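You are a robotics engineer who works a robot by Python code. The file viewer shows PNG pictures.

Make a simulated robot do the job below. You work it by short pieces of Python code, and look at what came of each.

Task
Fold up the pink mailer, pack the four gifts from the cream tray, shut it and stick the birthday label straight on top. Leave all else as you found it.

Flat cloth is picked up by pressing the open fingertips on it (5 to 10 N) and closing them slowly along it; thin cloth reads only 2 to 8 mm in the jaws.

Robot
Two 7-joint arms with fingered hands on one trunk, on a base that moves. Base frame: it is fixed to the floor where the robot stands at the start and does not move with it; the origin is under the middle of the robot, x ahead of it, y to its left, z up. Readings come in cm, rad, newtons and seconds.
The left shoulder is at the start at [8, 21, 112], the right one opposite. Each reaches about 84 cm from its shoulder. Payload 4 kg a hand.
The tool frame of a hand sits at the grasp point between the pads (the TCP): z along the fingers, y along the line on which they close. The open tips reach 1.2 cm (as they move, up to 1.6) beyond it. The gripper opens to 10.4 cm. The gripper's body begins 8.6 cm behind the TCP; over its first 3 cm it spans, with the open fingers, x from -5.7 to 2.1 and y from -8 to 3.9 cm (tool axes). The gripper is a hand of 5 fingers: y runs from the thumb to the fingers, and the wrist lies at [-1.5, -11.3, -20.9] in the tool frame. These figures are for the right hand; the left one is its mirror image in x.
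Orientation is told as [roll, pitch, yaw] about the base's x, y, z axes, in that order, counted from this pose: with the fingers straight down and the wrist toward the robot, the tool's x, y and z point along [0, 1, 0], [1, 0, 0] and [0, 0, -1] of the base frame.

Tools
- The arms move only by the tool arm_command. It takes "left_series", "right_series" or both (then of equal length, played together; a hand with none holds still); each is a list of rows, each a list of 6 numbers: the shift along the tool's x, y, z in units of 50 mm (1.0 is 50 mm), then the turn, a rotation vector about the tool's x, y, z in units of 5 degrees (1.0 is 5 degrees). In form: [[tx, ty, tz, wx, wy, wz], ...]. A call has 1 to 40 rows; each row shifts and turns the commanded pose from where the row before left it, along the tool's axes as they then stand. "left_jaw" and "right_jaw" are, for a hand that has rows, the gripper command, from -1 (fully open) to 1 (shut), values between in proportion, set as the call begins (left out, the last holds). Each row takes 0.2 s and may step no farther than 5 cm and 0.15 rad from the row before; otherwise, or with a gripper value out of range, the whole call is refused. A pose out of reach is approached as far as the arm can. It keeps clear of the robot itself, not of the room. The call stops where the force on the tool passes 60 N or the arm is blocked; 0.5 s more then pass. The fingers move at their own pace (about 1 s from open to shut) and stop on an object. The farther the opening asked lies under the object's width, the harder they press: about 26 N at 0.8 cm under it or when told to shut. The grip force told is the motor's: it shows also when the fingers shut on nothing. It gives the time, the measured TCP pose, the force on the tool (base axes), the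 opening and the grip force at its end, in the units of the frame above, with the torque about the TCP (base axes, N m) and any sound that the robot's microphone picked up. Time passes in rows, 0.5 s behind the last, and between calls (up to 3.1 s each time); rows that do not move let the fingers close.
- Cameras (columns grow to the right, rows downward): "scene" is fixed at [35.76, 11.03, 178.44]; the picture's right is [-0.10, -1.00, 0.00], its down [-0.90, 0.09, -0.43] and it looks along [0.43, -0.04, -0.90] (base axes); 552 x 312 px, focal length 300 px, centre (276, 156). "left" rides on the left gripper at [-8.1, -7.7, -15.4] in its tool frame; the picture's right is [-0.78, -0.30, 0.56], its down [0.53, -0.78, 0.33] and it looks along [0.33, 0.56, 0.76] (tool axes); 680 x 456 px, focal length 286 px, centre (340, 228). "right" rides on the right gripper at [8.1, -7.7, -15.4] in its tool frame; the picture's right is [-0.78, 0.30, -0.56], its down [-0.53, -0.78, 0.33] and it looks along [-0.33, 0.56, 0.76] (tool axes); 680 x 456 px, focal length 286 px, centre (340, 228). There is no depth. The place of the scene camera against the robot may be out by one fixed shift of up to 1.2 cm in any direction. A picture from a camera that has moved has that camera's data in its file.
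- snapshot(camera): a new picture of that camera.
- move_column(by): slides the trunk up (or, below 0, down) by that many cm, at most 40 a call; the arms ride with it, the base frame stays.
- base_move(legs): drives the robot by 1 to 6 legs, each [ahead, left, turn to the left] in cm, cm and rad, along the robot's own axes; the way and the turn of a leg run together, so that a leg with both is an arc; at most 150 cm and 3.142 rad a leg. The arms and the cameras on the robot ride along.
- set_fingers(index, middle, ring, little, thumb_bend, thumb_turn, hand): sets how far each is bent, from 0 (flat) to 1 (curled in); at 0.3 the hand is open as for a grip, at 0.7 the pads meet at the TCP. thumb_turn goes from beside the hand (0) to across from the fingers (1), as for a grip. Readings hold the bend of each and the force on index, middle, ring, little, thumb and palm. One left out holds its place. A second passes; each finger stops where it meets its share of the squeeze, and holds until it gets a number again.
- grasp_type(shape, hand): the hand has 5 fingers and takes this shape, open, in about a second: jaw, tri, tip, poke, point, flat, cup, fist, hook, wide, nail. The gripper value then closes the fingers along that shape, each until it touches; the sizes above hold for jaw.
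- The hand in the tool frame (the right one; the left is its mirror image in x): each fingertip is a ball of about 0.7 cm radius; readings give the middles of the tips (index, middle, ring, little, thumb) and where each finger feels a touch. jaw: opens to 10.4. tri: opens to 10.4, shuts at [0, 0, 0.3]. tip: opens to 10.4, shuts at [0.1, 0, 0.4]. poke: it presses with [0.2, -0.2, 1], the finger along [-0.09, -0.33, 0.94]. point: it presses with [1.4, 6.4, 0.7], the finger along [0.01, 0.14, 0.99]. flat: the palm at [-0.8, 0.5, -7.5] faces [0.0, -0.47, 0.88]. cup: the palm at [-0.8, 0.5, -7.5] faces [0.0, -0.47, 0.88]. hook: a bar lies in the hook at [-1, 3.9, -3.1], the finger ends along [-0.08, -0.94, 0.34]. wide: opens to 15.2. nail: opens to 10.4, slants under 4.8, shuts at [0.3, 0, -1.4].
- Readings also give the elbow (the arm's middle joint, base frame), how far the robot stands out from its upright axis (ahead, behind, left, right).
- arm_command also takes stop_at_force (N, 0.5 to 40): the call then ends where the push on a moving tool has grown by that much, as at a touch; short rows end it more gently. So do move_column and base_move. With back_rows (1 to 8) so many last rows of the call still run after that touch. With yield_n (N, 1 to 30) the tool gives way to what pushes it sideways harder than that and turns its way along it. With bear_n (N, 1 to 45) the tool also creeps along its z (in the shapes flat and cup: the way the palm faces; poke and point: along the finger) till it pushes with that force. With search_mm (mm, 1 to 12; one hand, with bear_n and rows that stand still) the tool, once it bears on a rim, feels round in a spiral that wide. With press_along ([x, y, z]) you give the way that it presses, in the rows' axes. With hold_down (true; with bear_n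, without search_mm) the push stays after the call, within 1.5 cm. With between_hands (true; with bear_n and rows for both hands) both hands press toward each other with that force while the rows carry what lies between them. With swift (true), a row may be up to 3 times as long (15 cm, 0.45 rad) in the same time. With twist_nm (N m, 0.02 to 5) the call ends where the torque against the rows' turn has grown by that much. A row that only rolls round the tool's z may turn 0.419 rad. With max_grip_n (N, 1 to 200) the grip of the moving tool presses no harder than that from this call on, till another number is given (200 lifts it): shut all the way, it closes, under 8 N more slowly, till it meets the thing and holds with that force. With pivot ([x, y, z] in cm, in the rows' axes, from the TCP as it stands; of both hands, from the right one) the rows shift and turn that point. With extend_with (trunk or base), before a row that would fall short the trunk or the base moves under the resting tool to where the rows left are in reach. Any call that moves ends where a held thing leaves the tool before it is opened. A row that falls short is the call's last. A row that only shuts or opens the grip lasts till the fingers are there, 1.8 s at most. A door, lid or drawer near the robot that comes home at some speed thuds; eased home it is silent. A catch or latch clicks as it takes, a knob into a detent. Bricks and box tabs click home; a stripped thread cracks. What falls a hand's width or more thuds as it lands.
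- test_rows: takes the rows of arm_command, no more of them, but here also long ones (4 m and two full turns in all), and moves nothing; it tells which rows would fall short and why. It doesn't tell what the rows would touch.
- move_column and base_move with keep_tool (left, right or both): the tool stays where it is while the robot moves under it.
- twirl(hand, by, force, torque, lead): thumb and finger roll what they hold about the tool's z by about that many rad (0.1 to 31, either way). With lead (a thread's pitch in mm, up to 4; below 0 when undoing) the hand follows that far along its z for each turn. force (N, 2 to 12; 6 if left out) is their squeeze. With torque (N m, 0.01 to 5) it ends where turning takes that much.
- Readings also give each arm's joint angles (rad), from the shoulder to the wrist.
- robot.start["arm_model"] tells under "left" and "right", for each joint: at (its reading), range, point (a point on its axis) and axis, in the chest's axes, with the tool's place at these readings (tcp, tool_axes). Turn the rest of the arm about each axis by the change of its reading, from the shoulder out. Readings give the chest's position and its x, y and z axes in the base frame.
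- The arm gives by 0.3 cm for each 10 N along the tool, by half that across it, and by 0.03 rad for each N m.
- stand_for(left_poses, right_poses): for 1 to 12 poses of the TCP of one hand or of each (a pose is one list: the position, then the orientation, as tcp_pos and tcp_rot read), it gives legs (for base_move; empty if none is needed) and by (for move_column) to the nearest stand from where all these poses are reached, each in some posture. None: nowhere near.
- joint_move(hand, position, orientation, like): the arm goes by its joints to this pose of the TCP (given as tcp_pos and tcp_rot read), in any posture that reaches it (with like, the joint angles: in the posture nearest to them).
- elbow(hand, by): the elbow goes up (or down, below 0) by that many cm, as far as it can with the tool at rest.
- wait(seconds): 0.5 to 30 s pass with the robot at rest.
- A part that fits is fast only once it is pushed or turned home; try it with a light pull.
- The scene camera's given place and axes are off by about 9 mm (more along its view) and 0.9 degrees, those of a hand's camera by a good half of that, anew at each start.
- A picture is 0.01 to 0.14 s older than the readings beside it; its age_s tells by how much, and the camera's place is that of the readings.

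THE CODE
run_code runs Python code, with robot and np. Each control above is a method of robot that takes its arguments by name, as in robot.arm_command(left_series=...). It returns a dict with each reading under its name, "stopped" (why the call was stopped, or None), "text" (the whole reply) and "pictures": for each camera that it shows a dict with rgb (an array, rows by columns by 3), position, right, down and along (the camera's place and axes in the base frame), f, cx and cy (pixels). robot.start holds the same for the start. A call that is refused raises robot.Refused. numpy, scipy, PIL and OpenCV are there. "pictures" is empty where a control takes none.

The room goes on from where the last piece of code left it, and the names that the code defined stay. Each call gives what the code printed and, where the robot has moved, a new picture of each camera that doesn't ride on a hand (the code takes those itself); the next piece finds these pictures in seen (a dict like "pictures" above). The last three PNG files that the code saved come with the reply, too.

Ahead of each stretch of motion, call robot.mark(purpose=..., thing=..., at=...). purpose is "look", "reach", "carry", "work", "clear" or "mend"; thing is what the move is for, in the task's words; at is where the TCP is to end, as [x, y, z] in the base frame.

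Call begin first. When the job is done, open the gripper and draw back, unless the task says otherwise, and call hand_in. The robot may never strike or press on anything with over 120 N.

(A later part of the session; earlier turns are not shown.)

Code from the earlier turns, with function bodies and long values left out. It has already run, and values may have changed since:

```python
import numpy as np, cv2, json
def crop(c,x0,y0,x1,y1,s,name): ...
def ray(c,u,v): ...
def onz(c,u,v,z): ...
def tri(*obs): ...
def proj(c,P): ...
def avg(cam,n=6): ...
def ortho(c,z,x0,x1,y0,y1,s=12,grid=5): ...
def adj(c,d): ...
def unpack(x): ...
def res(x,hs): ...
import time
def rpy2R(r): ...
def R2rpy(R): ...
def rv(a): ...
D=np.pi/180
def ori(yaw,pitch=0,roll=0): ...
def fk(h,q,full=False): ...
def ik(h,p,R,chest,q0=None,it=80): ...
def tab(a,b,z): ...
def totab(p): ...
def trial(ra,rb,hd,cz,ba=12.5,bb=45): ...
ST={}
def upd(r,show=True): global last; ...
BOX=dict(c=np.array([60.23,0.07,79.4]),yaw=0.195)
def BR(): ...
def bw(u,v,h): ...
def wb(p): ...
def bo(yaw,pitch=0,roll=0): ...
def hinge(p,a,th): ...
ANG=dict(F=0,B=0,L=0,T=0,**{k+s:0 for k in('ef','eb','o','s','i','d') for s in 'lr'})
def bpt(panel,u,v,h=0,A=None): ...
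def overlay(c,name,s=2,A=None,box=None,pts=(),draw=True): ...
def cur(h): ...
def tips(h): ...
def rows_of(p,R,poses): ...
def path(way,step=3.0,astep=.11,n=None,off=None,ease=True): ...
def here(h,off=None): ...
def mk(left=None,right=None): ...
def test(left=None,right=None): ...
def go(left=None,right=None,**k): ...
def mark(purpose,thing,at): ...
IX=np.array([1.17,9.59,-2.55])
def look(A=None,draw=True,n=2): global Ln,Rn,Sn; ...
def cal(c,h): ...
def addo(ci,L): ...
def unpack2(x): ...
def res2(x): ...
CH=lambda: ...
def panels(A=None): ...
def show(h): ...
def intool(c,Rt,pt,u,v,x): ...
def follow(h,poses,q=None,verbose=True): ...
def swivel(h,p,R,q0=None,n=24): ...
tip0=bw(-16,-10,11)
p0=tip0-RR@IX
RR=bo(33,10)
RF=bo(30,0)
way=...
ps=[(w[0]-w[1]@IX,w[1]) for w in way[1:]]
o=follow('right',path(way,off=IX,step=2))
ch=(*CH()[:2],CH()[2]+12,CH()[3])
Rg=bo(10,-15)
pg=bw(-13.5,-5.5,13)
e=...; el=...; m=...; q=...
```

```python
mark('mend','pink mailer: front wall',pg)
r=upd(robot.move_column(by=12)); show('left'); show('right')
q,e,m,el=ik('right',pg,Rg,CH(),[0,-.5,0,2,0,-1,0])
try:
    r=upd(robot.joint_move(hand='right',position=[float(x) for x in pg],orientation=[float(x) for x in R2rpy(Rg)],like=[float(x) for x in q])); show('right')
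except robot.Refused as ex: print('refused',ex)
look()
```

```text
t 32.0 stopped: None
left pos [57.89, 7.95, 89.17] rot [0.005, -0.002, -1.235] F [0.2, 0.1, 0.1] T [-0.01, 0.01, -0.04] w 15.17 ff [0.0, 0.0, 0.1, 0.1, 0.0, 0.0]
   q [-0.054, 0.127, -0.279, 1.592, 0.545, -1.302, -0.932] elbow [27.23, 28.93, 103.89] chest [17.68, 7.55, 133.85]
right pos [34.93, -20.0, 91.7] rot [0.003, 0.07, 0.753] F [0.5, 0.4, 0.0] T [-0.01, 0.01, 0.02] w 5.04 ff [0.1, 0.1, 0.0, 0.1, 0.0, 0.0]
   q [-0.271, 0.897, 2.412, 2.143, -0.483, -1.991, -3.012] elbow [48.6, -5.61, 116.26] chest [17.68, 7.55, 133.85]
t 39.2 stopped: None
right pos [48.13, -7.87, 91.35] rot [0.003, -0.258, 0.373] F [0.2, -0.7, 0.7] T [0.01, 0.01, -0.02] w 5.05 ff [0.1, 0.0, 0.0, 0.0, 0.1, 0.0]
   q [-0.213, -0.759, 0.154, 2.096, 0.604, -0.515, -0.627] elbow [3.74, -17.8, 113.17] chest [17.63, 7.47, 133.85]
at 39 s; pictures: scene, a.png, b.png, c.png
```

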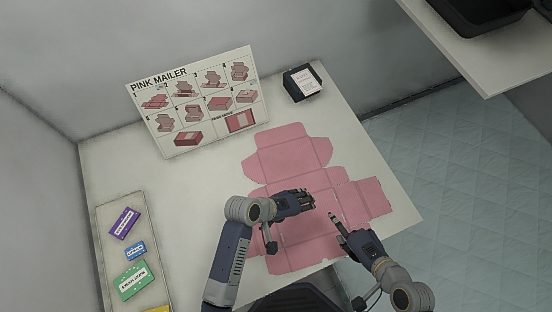

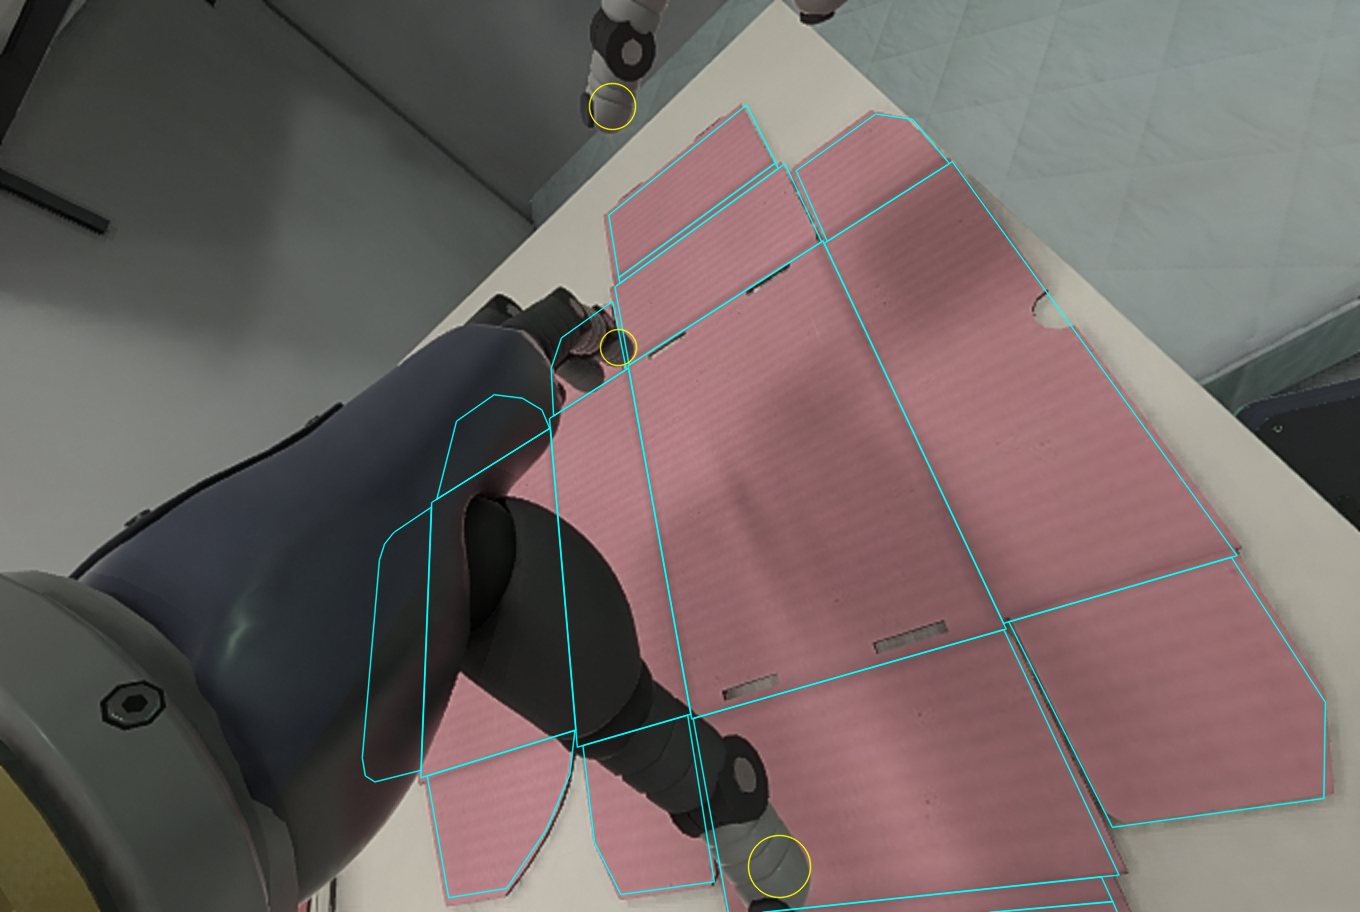

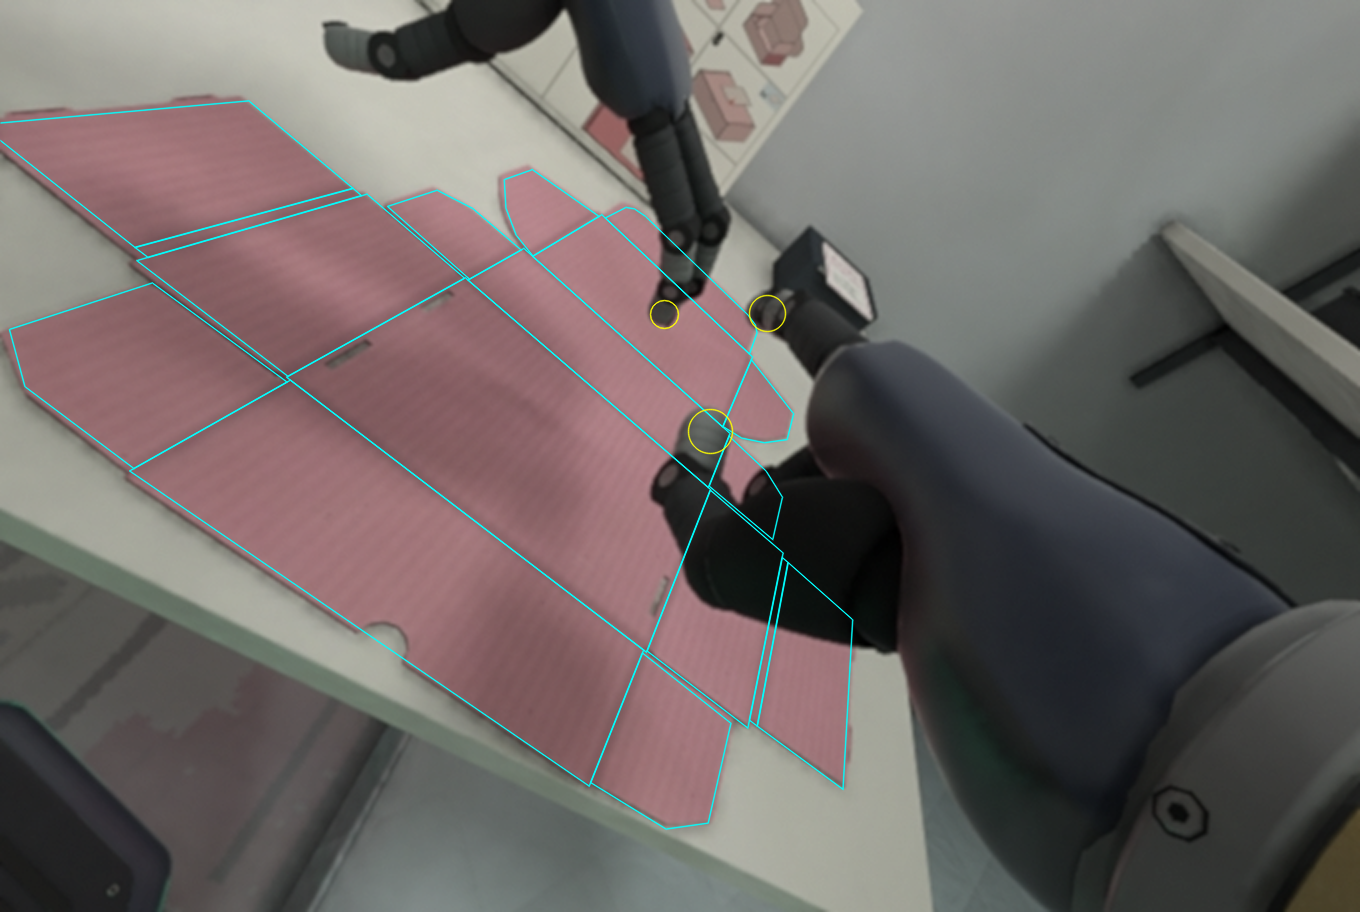

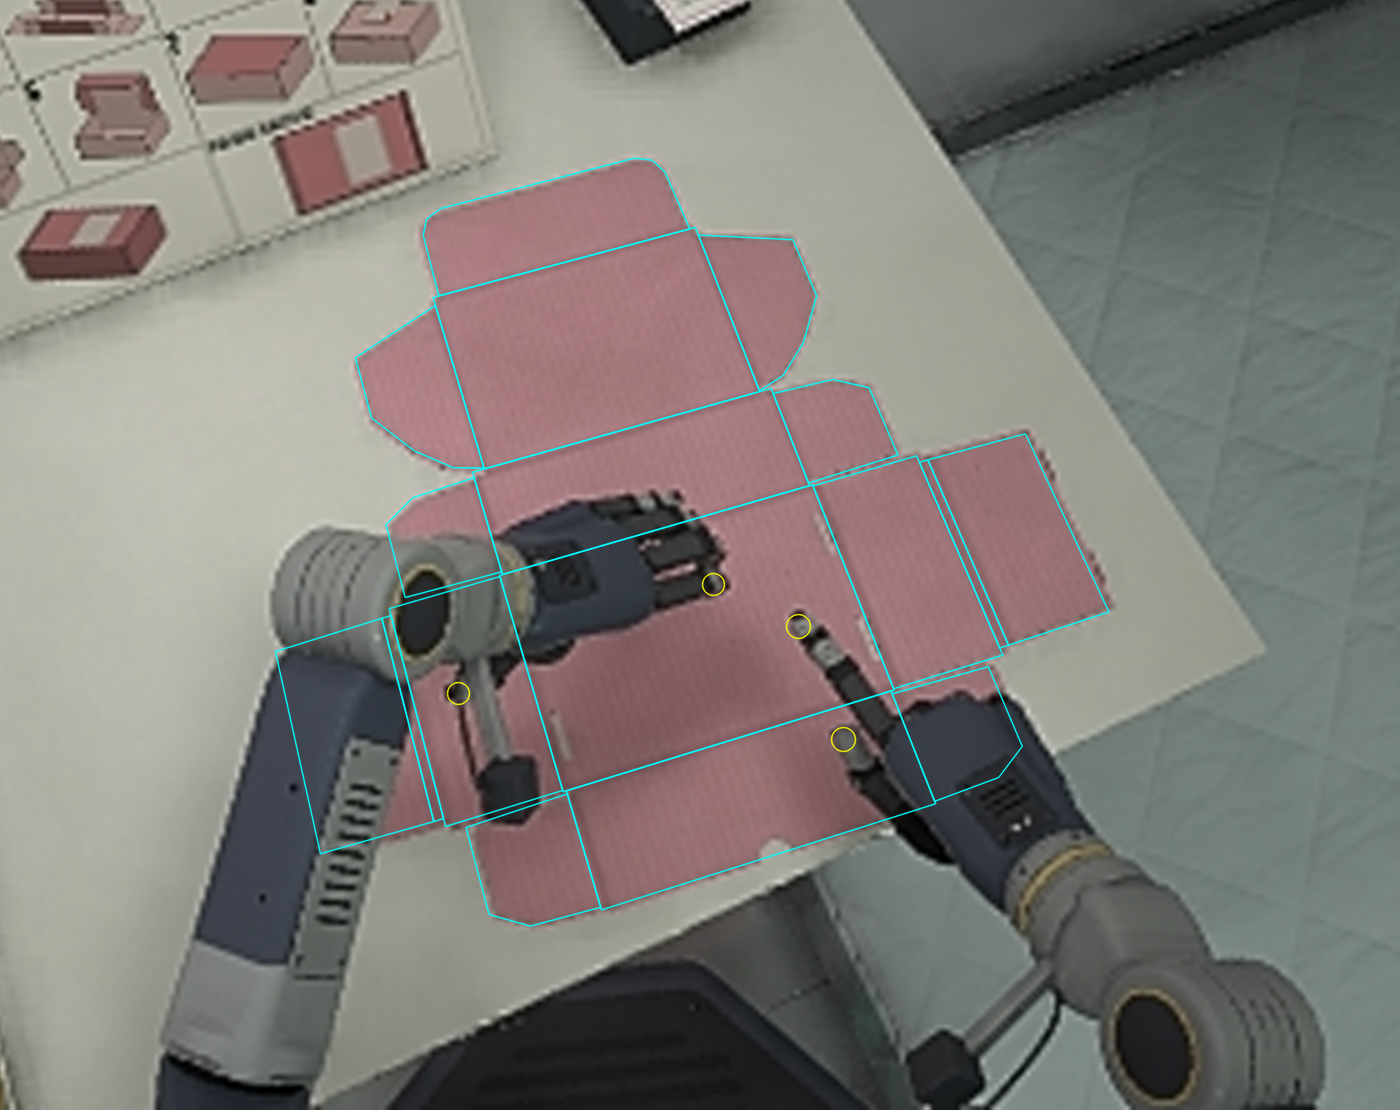

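```python
Ln=cal(avg('left',8),'left'); Rn=cal(avg('right',8),'right')
crop(Ln,270,0,350,80,13,'a.png'); crop(Rn,150,0,380,180,6,'b.png')
p,R=cur('right')
print([intool(Ln,R,p,u/2,v/2,x) for u,v,x in[(630,51,2.0),(612,106,1.2),(592,128,1.5),(588,95,1.5)]])
p,R=cur('left')
print([intool(Rn,R,p,u/2,v/2,x) for u,v,x in[(383,55,-.8),(323,24,0),(345,24,0),(676,237,-1.4),(668,292,-1.3),(663,314,-.6)]])
```

```text
[array([ 2.  ,  8.6 , -3.89]), array([ 1.2 ,  9.6 , -2.58]), array([ 1.5 , 10.42, -2.49]), array([ 1.5 , 10.09, -3.31])]
[array([-0.8 , -6.95, -2.7 ]), array([ 0.  , -9.7 , -1.68]), array([ 0.  , -8.93, -2.3 ]), array([-1.4 ,  6.2 , -5.16]), array([-1.3 ,  7.48, -2.87]), array([-0.6 ,  8.08, -1.43])]
at 39 s; pictures: a.png, b.png
```

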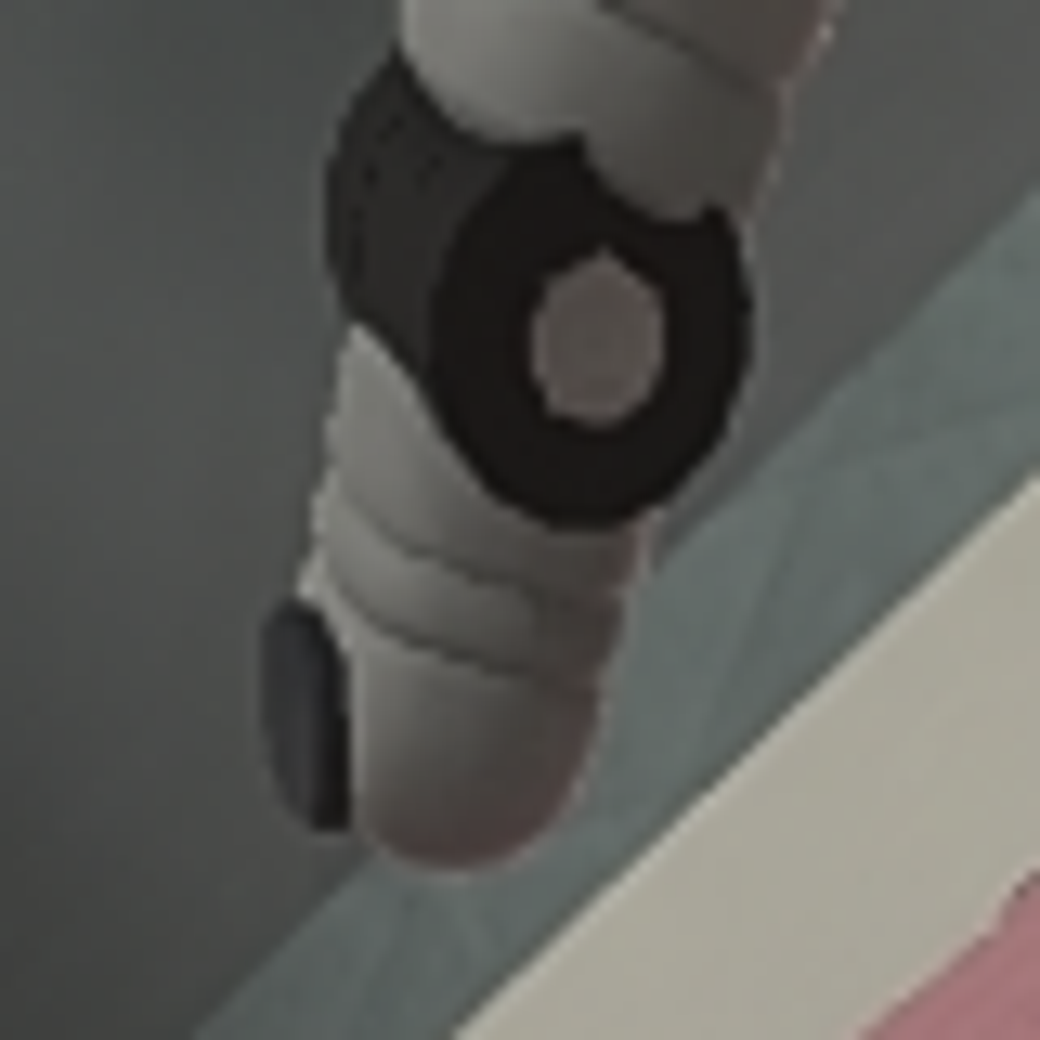

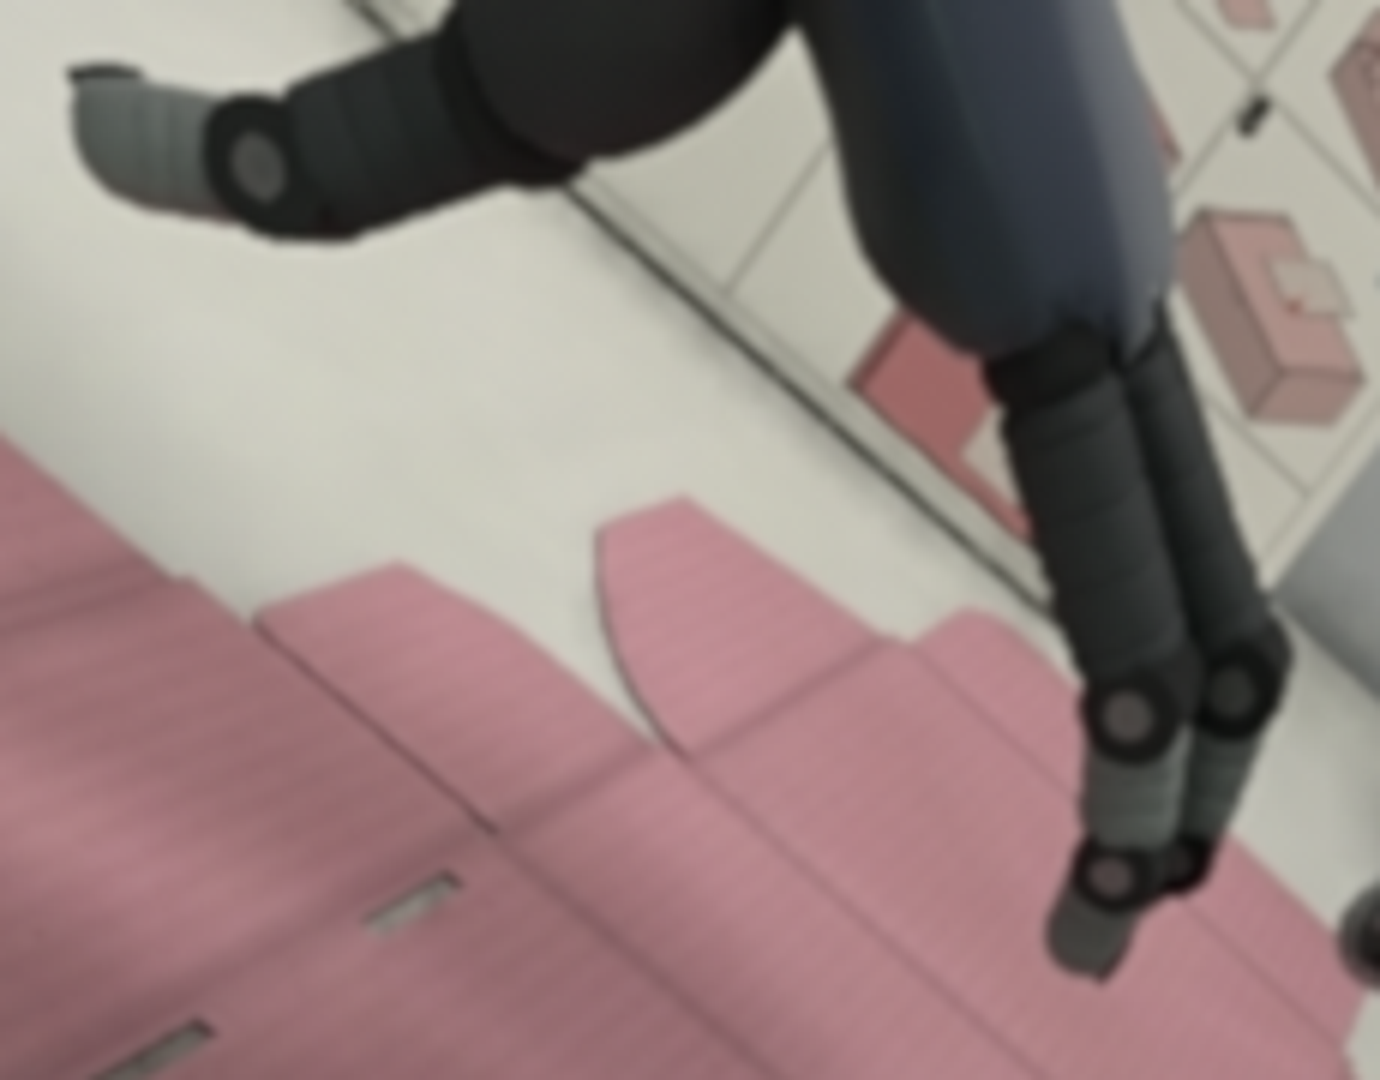

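```python
from scipy.optimize import minimize
def masks(c):
    im=c['rgb'].astype(float); r_,g,b=im[...,0],im[...,1],im[...,2]
    k=(r_-g)/(r_+g+1); pink=np.clip((k-.02)/.13,0,1)
    br=im.mean(2)
    valid=((k>.09)&(b>g*.9)&(r_>60))|((br>115)&(g>b))
    valid=cv2.morphologyEx(valid.astype(np.uint8),cv2.MORPH_CLOSE,np.ones((5,5),np.uint8))
    return pink,valid>0
def sil(c,A,s=3):
    H,W=c['rgb'].shape[:2]; m=np.zeros((H*s,W*s),np.uint8); o=np.array(c['position']); al=np.array(c['along'])
    for k,Q in panels(A)[0].items():
        Wp=BOX['c']+Q@BR().T; z=(Wp-o)@al
        if z.min()<2:
            out=[]
            for i in range(len(Wp)):
                j=(i+1)%len(Wp)
                if z[i]>=2: out.append(Wp[i])
                if (z[i]>=2)!=(z[j]>=2): out.append(Wp[i]+(Wp[j]-Wp[i])*(2-z[i])/(z[j]-z[i]))
            if len(out)<3: continue
            Wp=np.array(out)
        cv2.fillPoly(m,[((proj(c,Wp)*s-.5)*16).astype(np.int32)],255,cv2.LINE_8,4)
    return cv2.resize(m,(W,H),interpolation=cv2.INTER_AREA)/255.
def fitbox(cs,keys=(),pose=True,A=None,z=False,commit=True,w=None):
    A=dict(ANG,**(A or {})); M=[masks(c) for c in cs]; c0=BOX['c'].copy(); y0=BOX['yaw']; w=w or [1]*len(cs)
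    def setx(x):
        i=0
        if pose:
            BOX['c']=c0+[x[0],x[1],x[3] if z else 0]; BOX['yaw']=y0+x[2]*.04; i=4 if z else 3
        return dict(A,**{k:A[k]+5*x[i+j] for j,k in enumerate(keys)})
    def cost(x):
        a=setx(x); return sum(w_*np.abs(sil(c,a,2)-p)[v].sum() for c,(p,v),w_ in zip(cs,M,w))
    n=(3+z if pose else 0)+len(keys); x=np.zeros(n)
    for sc in(.6,.15):
        f=minimize(cost,x,method='Nelder-Mead',options=dict(initial_simplex=np.vstack([x,x+sc*np.eye(n)]),xatol=.02,fatol=2,maxfev=60*n)); x=f.x
    a=setx(x); print('cost %.0f -> %.0f'%(cost(0*x),cost(x)),'c',BOX['c'].round(2),'yaw %.3f'%BOX['yaw'],{k:round(a[k],1) for k in keys})
    if commit: ANG.update(a)
    else: BOX['c']=c0;BOX['yaw']=y0
    return a
t=time.time()
for c in(Ln,Rn,Sn): fitbox([c],commit=False)
fitbox([Ln,Rn],z=True,commit=False)
fitbox([Ln,Rn]); print(time.time()-t)
for c,(u,v) in[(Rn,(0,510)),(Rn,(560,785)),(Rn,(830,910)),(Ln,(1360,530)),(Ln,(1050,275)),(Ln,(785,2))]: P=onz(c,u/2,v/2,78.05); print(totab(P).round(2),wb(P).round(2))
```

```text
cost 3892 -> 2798 c [60.27  0.17 78.23] yaw 0.208 {}
cost 4844 -> 3696 c [60.18  0.24 78.23] yaw 0.208 {}
cost 3321 -> 3243 c [60.33 -0.11 78.23] yaw 0.207 {}
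cost 8736 -> 6480 c [60.24  0.17 78.36] yaw 0.209 {}
cost 8736 -> 6635 c [60.23  0.19 78.23] yaw 0.207 {}
6.559841156005859
[-0.23 47.49 78.05] [-18.17  12.5   -0.18]
[-0.06 24.88 78.05] [-15.72  -9.97  -0.18]
[ 0.41  7.47 78.05] [-13.51 -27.25  -0.18]
[-0.14 46.67 78.05] [-17.99  11.69  -0.18]
[ 0.87 32.7  78.05] [-15.58  -2.1   -0.18]
[ 0.39 -0.8  78.05] [-12.69 -35.48  -0.18]
at 39 s; pictures: none, as the robot has not moved
```

```python
mark('reach','pink mailer: front wall',bw(-13.5,-4.5,3))
r=upd(robot.grasp_type(shape='nail',hand='right'))
RL=bo(-85); Rg=bo(5,-20)
pl=path([here('left'),(bw(3.4,12.5,1.2),RL),(bw(3.4,12.5,0.0),RL)],n=9)
pr=path([here('right'),(bw(-13.5,-4.5,4.0),Rg)],n=9)
r=go(pl,pr,right_jaw=0.19)
print(ST['right_fingertips'],ST['right_bend'])
p,R=cur('left')
r=go(left=[(p,RL)]*5,bear_n=6,hold_down=True)
look(n=5)
```

```text
t 40.1 stopped: None
t 42.5 stopped: None
left pos [60.9, 13.12, 78.28] rot [-0.005, -0.002, -1.276] F [-0.8, 0.1, -0.1] T [-0.01, 0.01, 0.0] w 15.17 ff [0.1, 0.1, 0.1, 0.0, 0.0, 0.1]
   q [0.04, 0.202, -0.206, 1.145, 0.689, -1.126, -1.344] elbow [29.48, 29.03, 104.12] chest [17.65, 7.46, 133.86]
   box [ 3.31 12.52  0.05] miss [-0.09  0.    0.05] 0.005
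right pos [48.0, -7.15, 82.23] rot [-0.005, -0.354, 0.297] F [0.6, 0.6, -0.3] T [-0.03, 0.01, 0.0] w 4.11 ff [0.0, 0.1, 0.0, 0.0, 0.0, 0.0]
   q [-0.389, -0.707, 0.087, 1.712, 0.728, -0.01, -0.672] elbow [5.73, -21.18, 112.11] chest [17.65, 7.46, 133.86]
   box [-13.48  -4.66   4.  ] miss [ 0.05 -0.16  0.  ] 0.007
[[0.25, 2.73, -1.43], [-0.91, -0.4, -4.74], [-2.52, -0.7, -5.52], [-3.58, -0.74, -6.02], [0.07, -2.92, -1.5]] [0.64, 0.93, 0.95, 0.96, 0.42, 1.0]
t 43.8 stopped: None
left pos [60.87, 13.22, 77.51] rot [0.003, -0.011, -1.276] F [-0.7, 1.1, 5.4] T [-0.22, -0.1, -0.03] w 15.17 ff [0.0, 3.9, 0.0, 0.0, 1.5, 0.0]
   q [0.038, 0.204, -0.204, 1.112, 0.71, -1.091, -1.377] elbow [29.59, 29.09, 104.23] chest [17.48, 7.63, 133.9]
   touch [None, [0.9, 8.77, -0.72], None, None, [-0.12, -8.42, -0.97]]
   box [ 3.3  12.62 -0.72] miss [-0.03  0.1  -0.77] 0.011
at 44 s; pictures: scene, a.png, b.png, c.png
```

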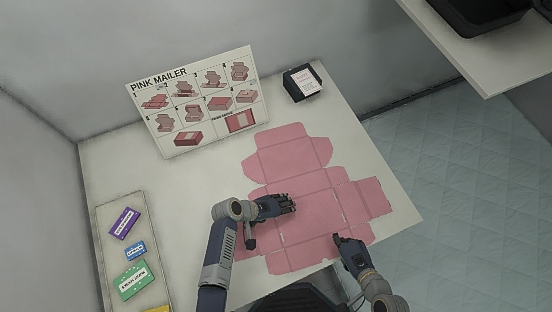

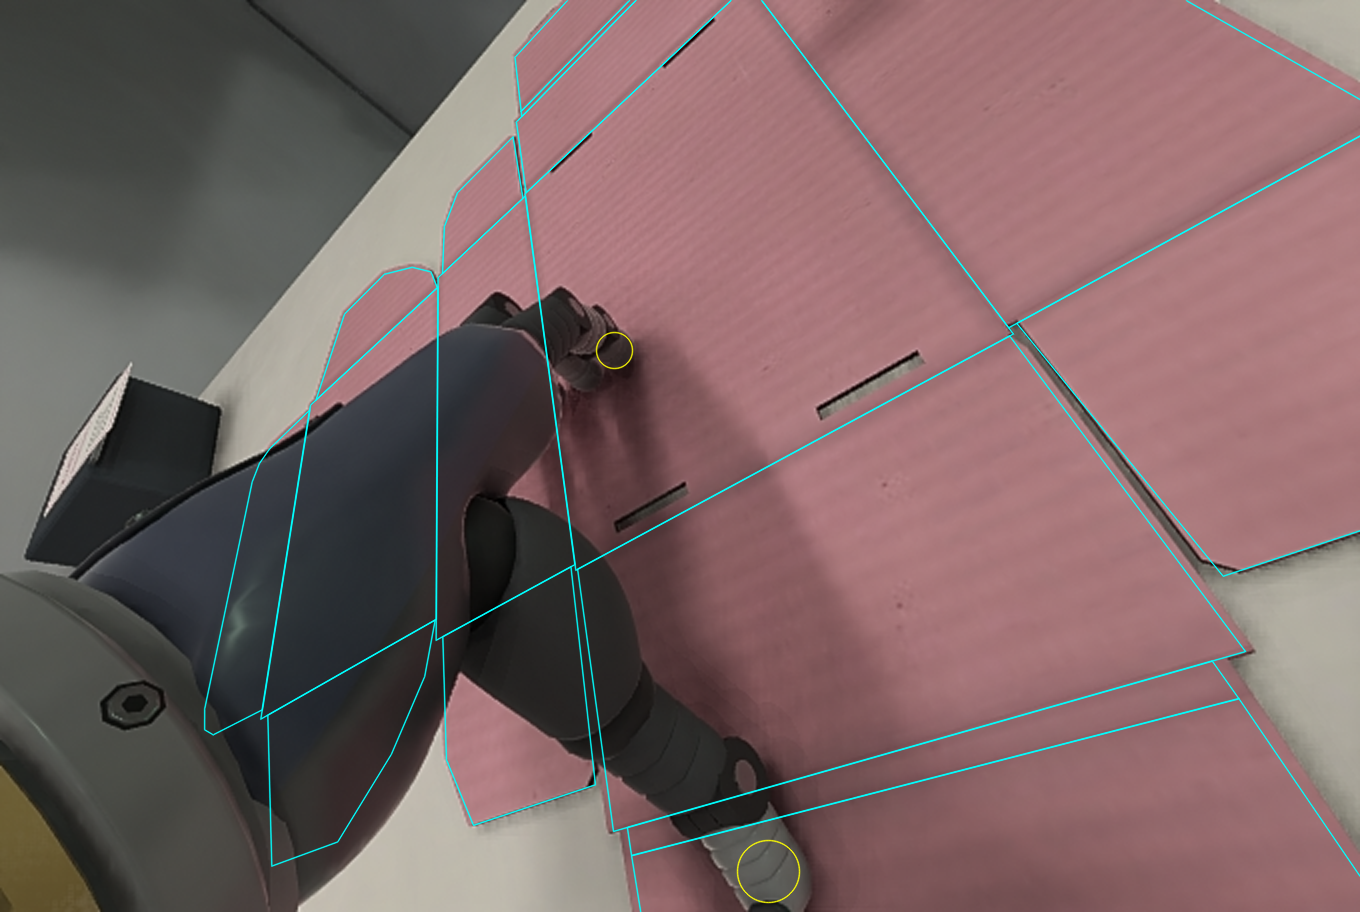

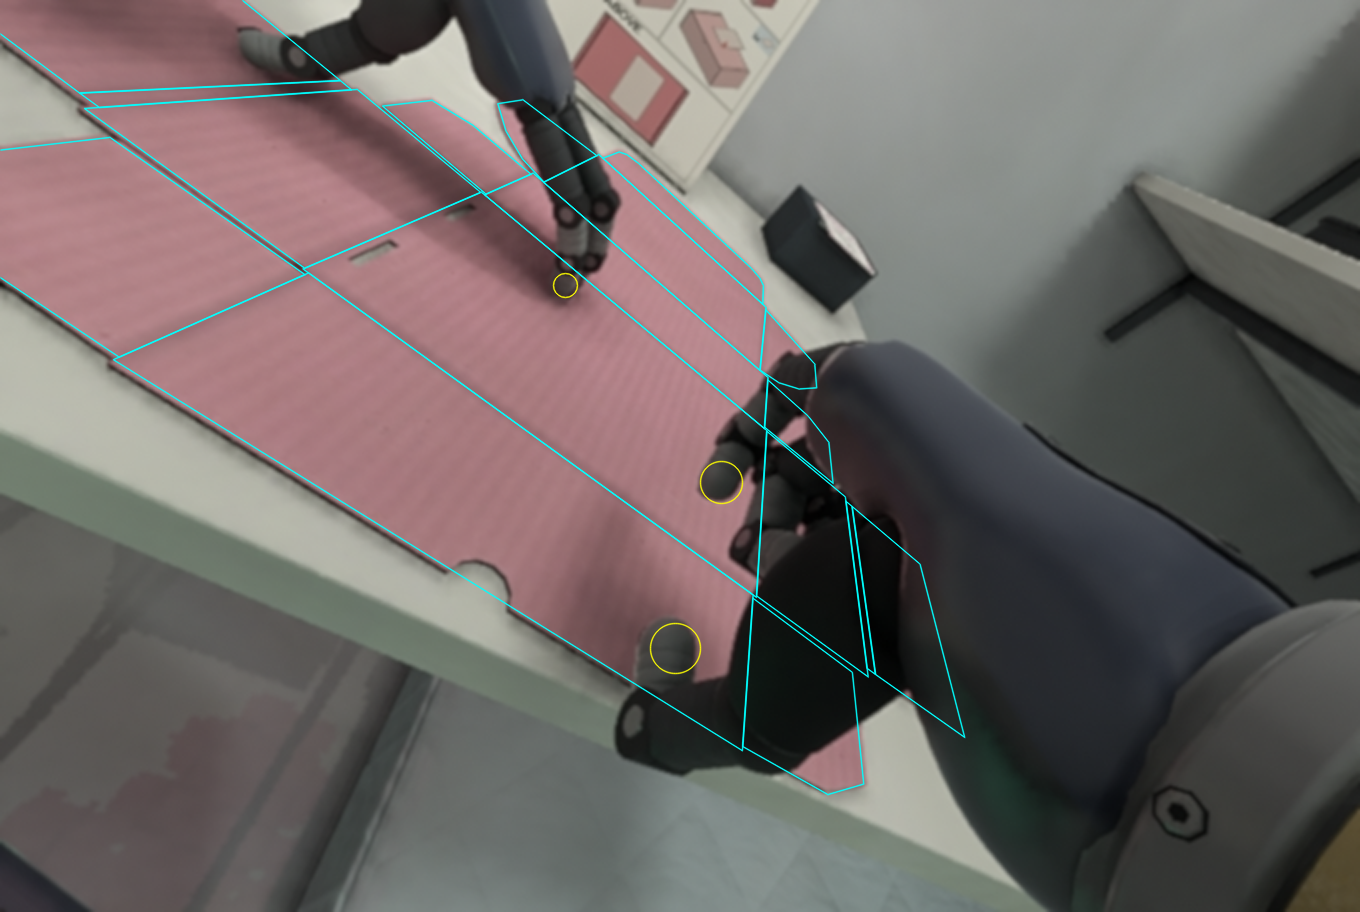

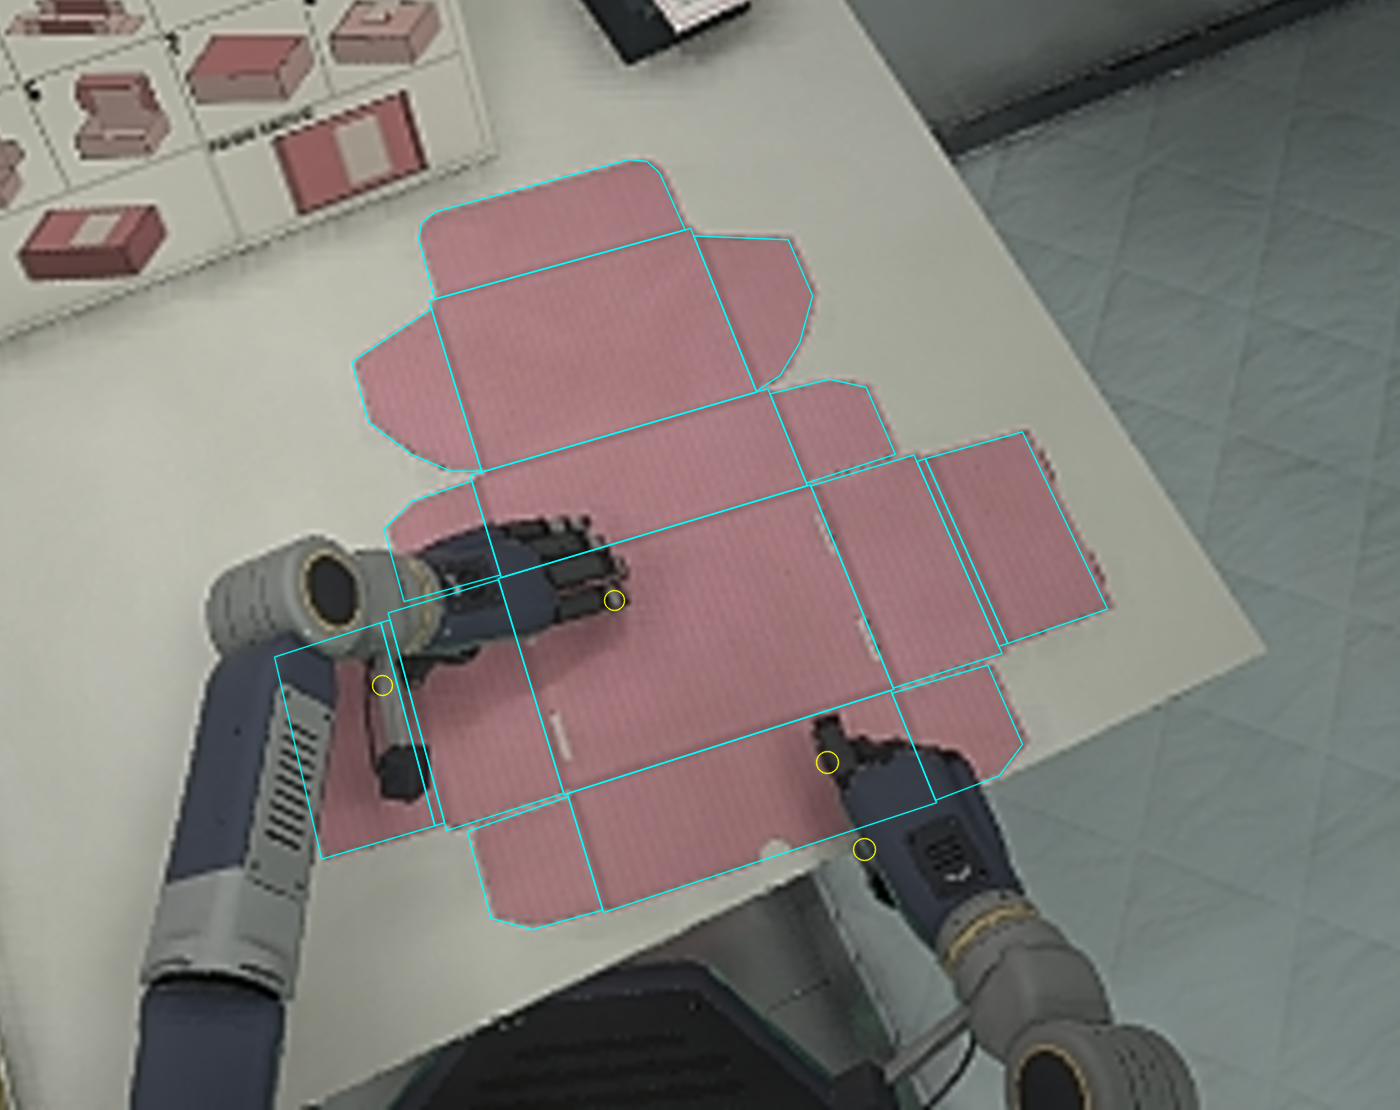

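```python
p,R=cur('right')
print([intool(Rn,R,p,u/2,v/2,x) for u,v,x in[(632,720,.95),(672,650,0.07),(745,437,1.0),(720,482,.25)]])
crop(Rn,200,260,380,400,8,'a.png')
for u,v in[(110,366),(445,571),(513,614),(625,682)]: print(wb(onz(Rn,u/2,v/2,78.15)).round(2))
for u,v in[(0,437),(300,570),(610,705)]: print(wb(onz(Rn,u/2,v/2,78.03)).round(2))
print(wb(tips('right')[4]),wb(tips('right')[0]))
```

```text
[array([ 0.95, -5.13, -2.04]), array([ 0.07, -2.92, -1.32]), array([ 1.  ,  3.33, -3.26]), array([ 0.25,  2.82, -1.28])]
[-15.27  11.26  -0.08]
[-15.21   1.17  -0.08]
[-15.24  -1.36  -0.08]
[-15.2   -5.92  -0.08]
[-18.21  10.89  -0.2 ]
[-17.42   4.3   -0.2 ]
[-16.15  -5.66  -0.2 ]
[-16.67414582  -4.82955784   4.4144191 ] [-11.38743598  -4.17341961   6.30650306]
at 44 s; pictures: a.png
```

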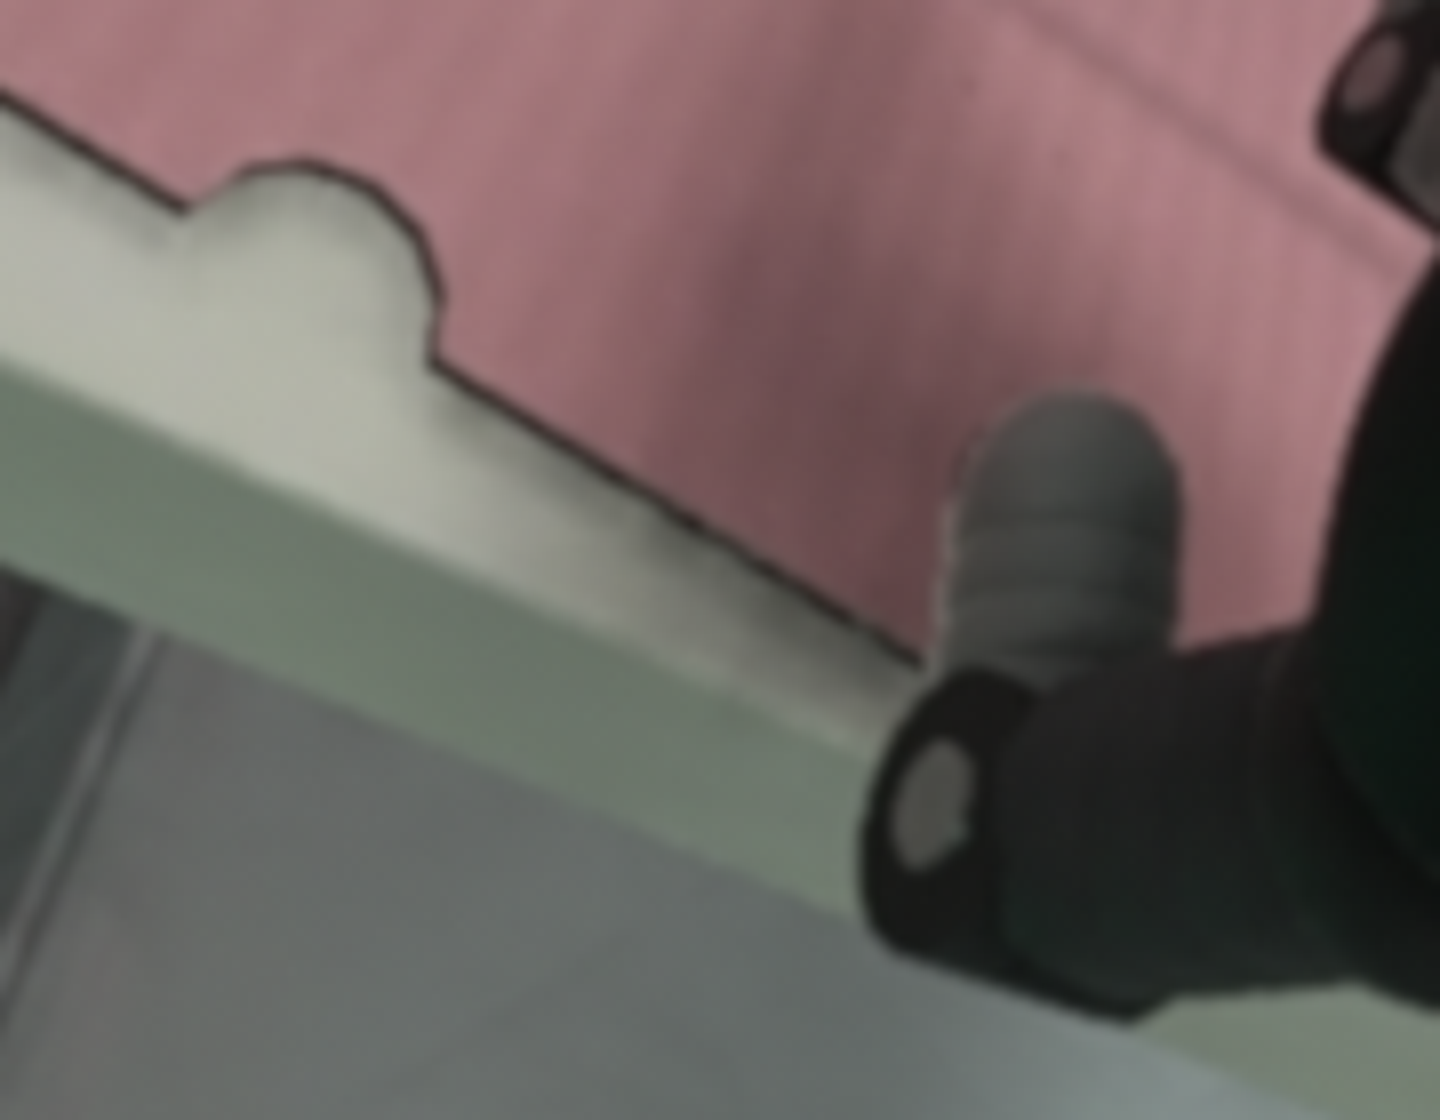

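```python
TH=np.array([0.05,-2.92,-1.45]); Rg=bo(3,-7)
mark('reach','pink mailer: front wall',bw(-16.35,-4.0,.6)-Rg@TH)
r=go(right=path([here('right',TH),(bw(-16.35,-4.0,1.1),Rg)],off=TH,step=1.2))
p=bw(-16.35,-4.0,1.1)-Rg@TH
r=go(right=[(p-[0,0,.1*k],Rg) for k in range(1,11)],stop_at_force=2)
print('thumb',wb(tips('right')[4]).round(2))
p,R=cur('right'); U=BR()[:,0]
mark('work','pink mailer: front wall',p+U*.9)
r=go(right=[(p,Rg)]*2+[(p+U*.15*k,Rg) for k in range(1,7)],bear_n=2.5)
print('thumb',wb(tips('right')[4]).round(2)); show('left')
look(n=3); crop(Rn,200,260,380,400,8,'a.png')
```

```text
t 45.9 stopped: None
right pos [48.02, -6.18, 78.23] rot [0.001, -0.123, 0.262] F [-0.6, -0.7, 0.6] T [0.01, -0.03, 0.02] w 4.11 ff [0.1, 0.0, 0.0, 0.1, 0.0, 0.0]
   q [0.159, -0.578, -0.134, 1.66, 0.435, -0.384, -0.681] elbow [7.53, -10.92, 109.68] chest [17.48, 7.64, 133.92]
   box [-13.26  -3.72   0.  ] miss [-0.02  0.17 -0.02] 0.003
t 48.0 stopped: stopped in row 8 (right hand): the force on the tool changed by as much as was asked; the commanded pose now lies on the row's line, as far along as the tool got
right pos [48.24, -6.49, 77.72] rot [0.0, -0.121, 0.253] F [-1.0, 0.2, 1.9] T [-0.02, 0.04, 0.01] w 4.11 ff [0.0, 0.1, 0.0, 0.1, 1.1, 0.0]
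   q [0.155, -0.565, -0.129, 1.635, 0.442, -0.372, -0.679] elbow [7.96, -11.1, 109.6] chest [17.47, 7.64, 133.92]
   touch [None, None, None, None, [-0.18, -3.04, -0.62]]
   box [-13.11  -4.07  -0.51] miss [ 0.2  -0.14  0.47] 0.007
thumb [-16.19  -4.14   0.63]
t 50.0 stopped: None
right pos [49.1, -6.41, 77.62] rot [0.003, -0.118, 0.26] F [-4.0, -0.7, 4.1] T [-0.05, 0.06, -0.01] w 4.13 ff [0.1, 0.1, 0.0, 0.1, 6.2, 0.1]
   q [0.166, -0.538, -0.14, 1.625, 0.428, -0.393, -0.67] elbow [8.37, -10.79, 108.96] chest [17.43, 7.68, 133.92]
   touch [None, None, None, None, [-0.32, -2.81, -0.69]]
   box [-12.25  -4.17  -0.61] miss [-0.02 -0.11 -0.1 ] 0.005
thumb [-15.33  -4.26   0.54]
left pos [60.95, 13.2, 77.53] rot [0.007, -0.016, -1.272] F [0.5, 1.8, 5.5] T [-0.23, -0.12, 0.09] w 15.17 ff [0.0, 4.2, 0.1, 0.0, 1.5, 0.0]
   q [0.04, 0.204, -0.202, 1.112, 0.712, -1.089, -1.379] elbow [29.59, 29.09, 104.23] chest [17.43, 7.68, 133.92]
   touch [None, [0.86, 8.57, -0.6], None, None, [0.03, -8.43, -0.9]]
at 50 s; pictures: scene, b.png, c.png, a.png
```

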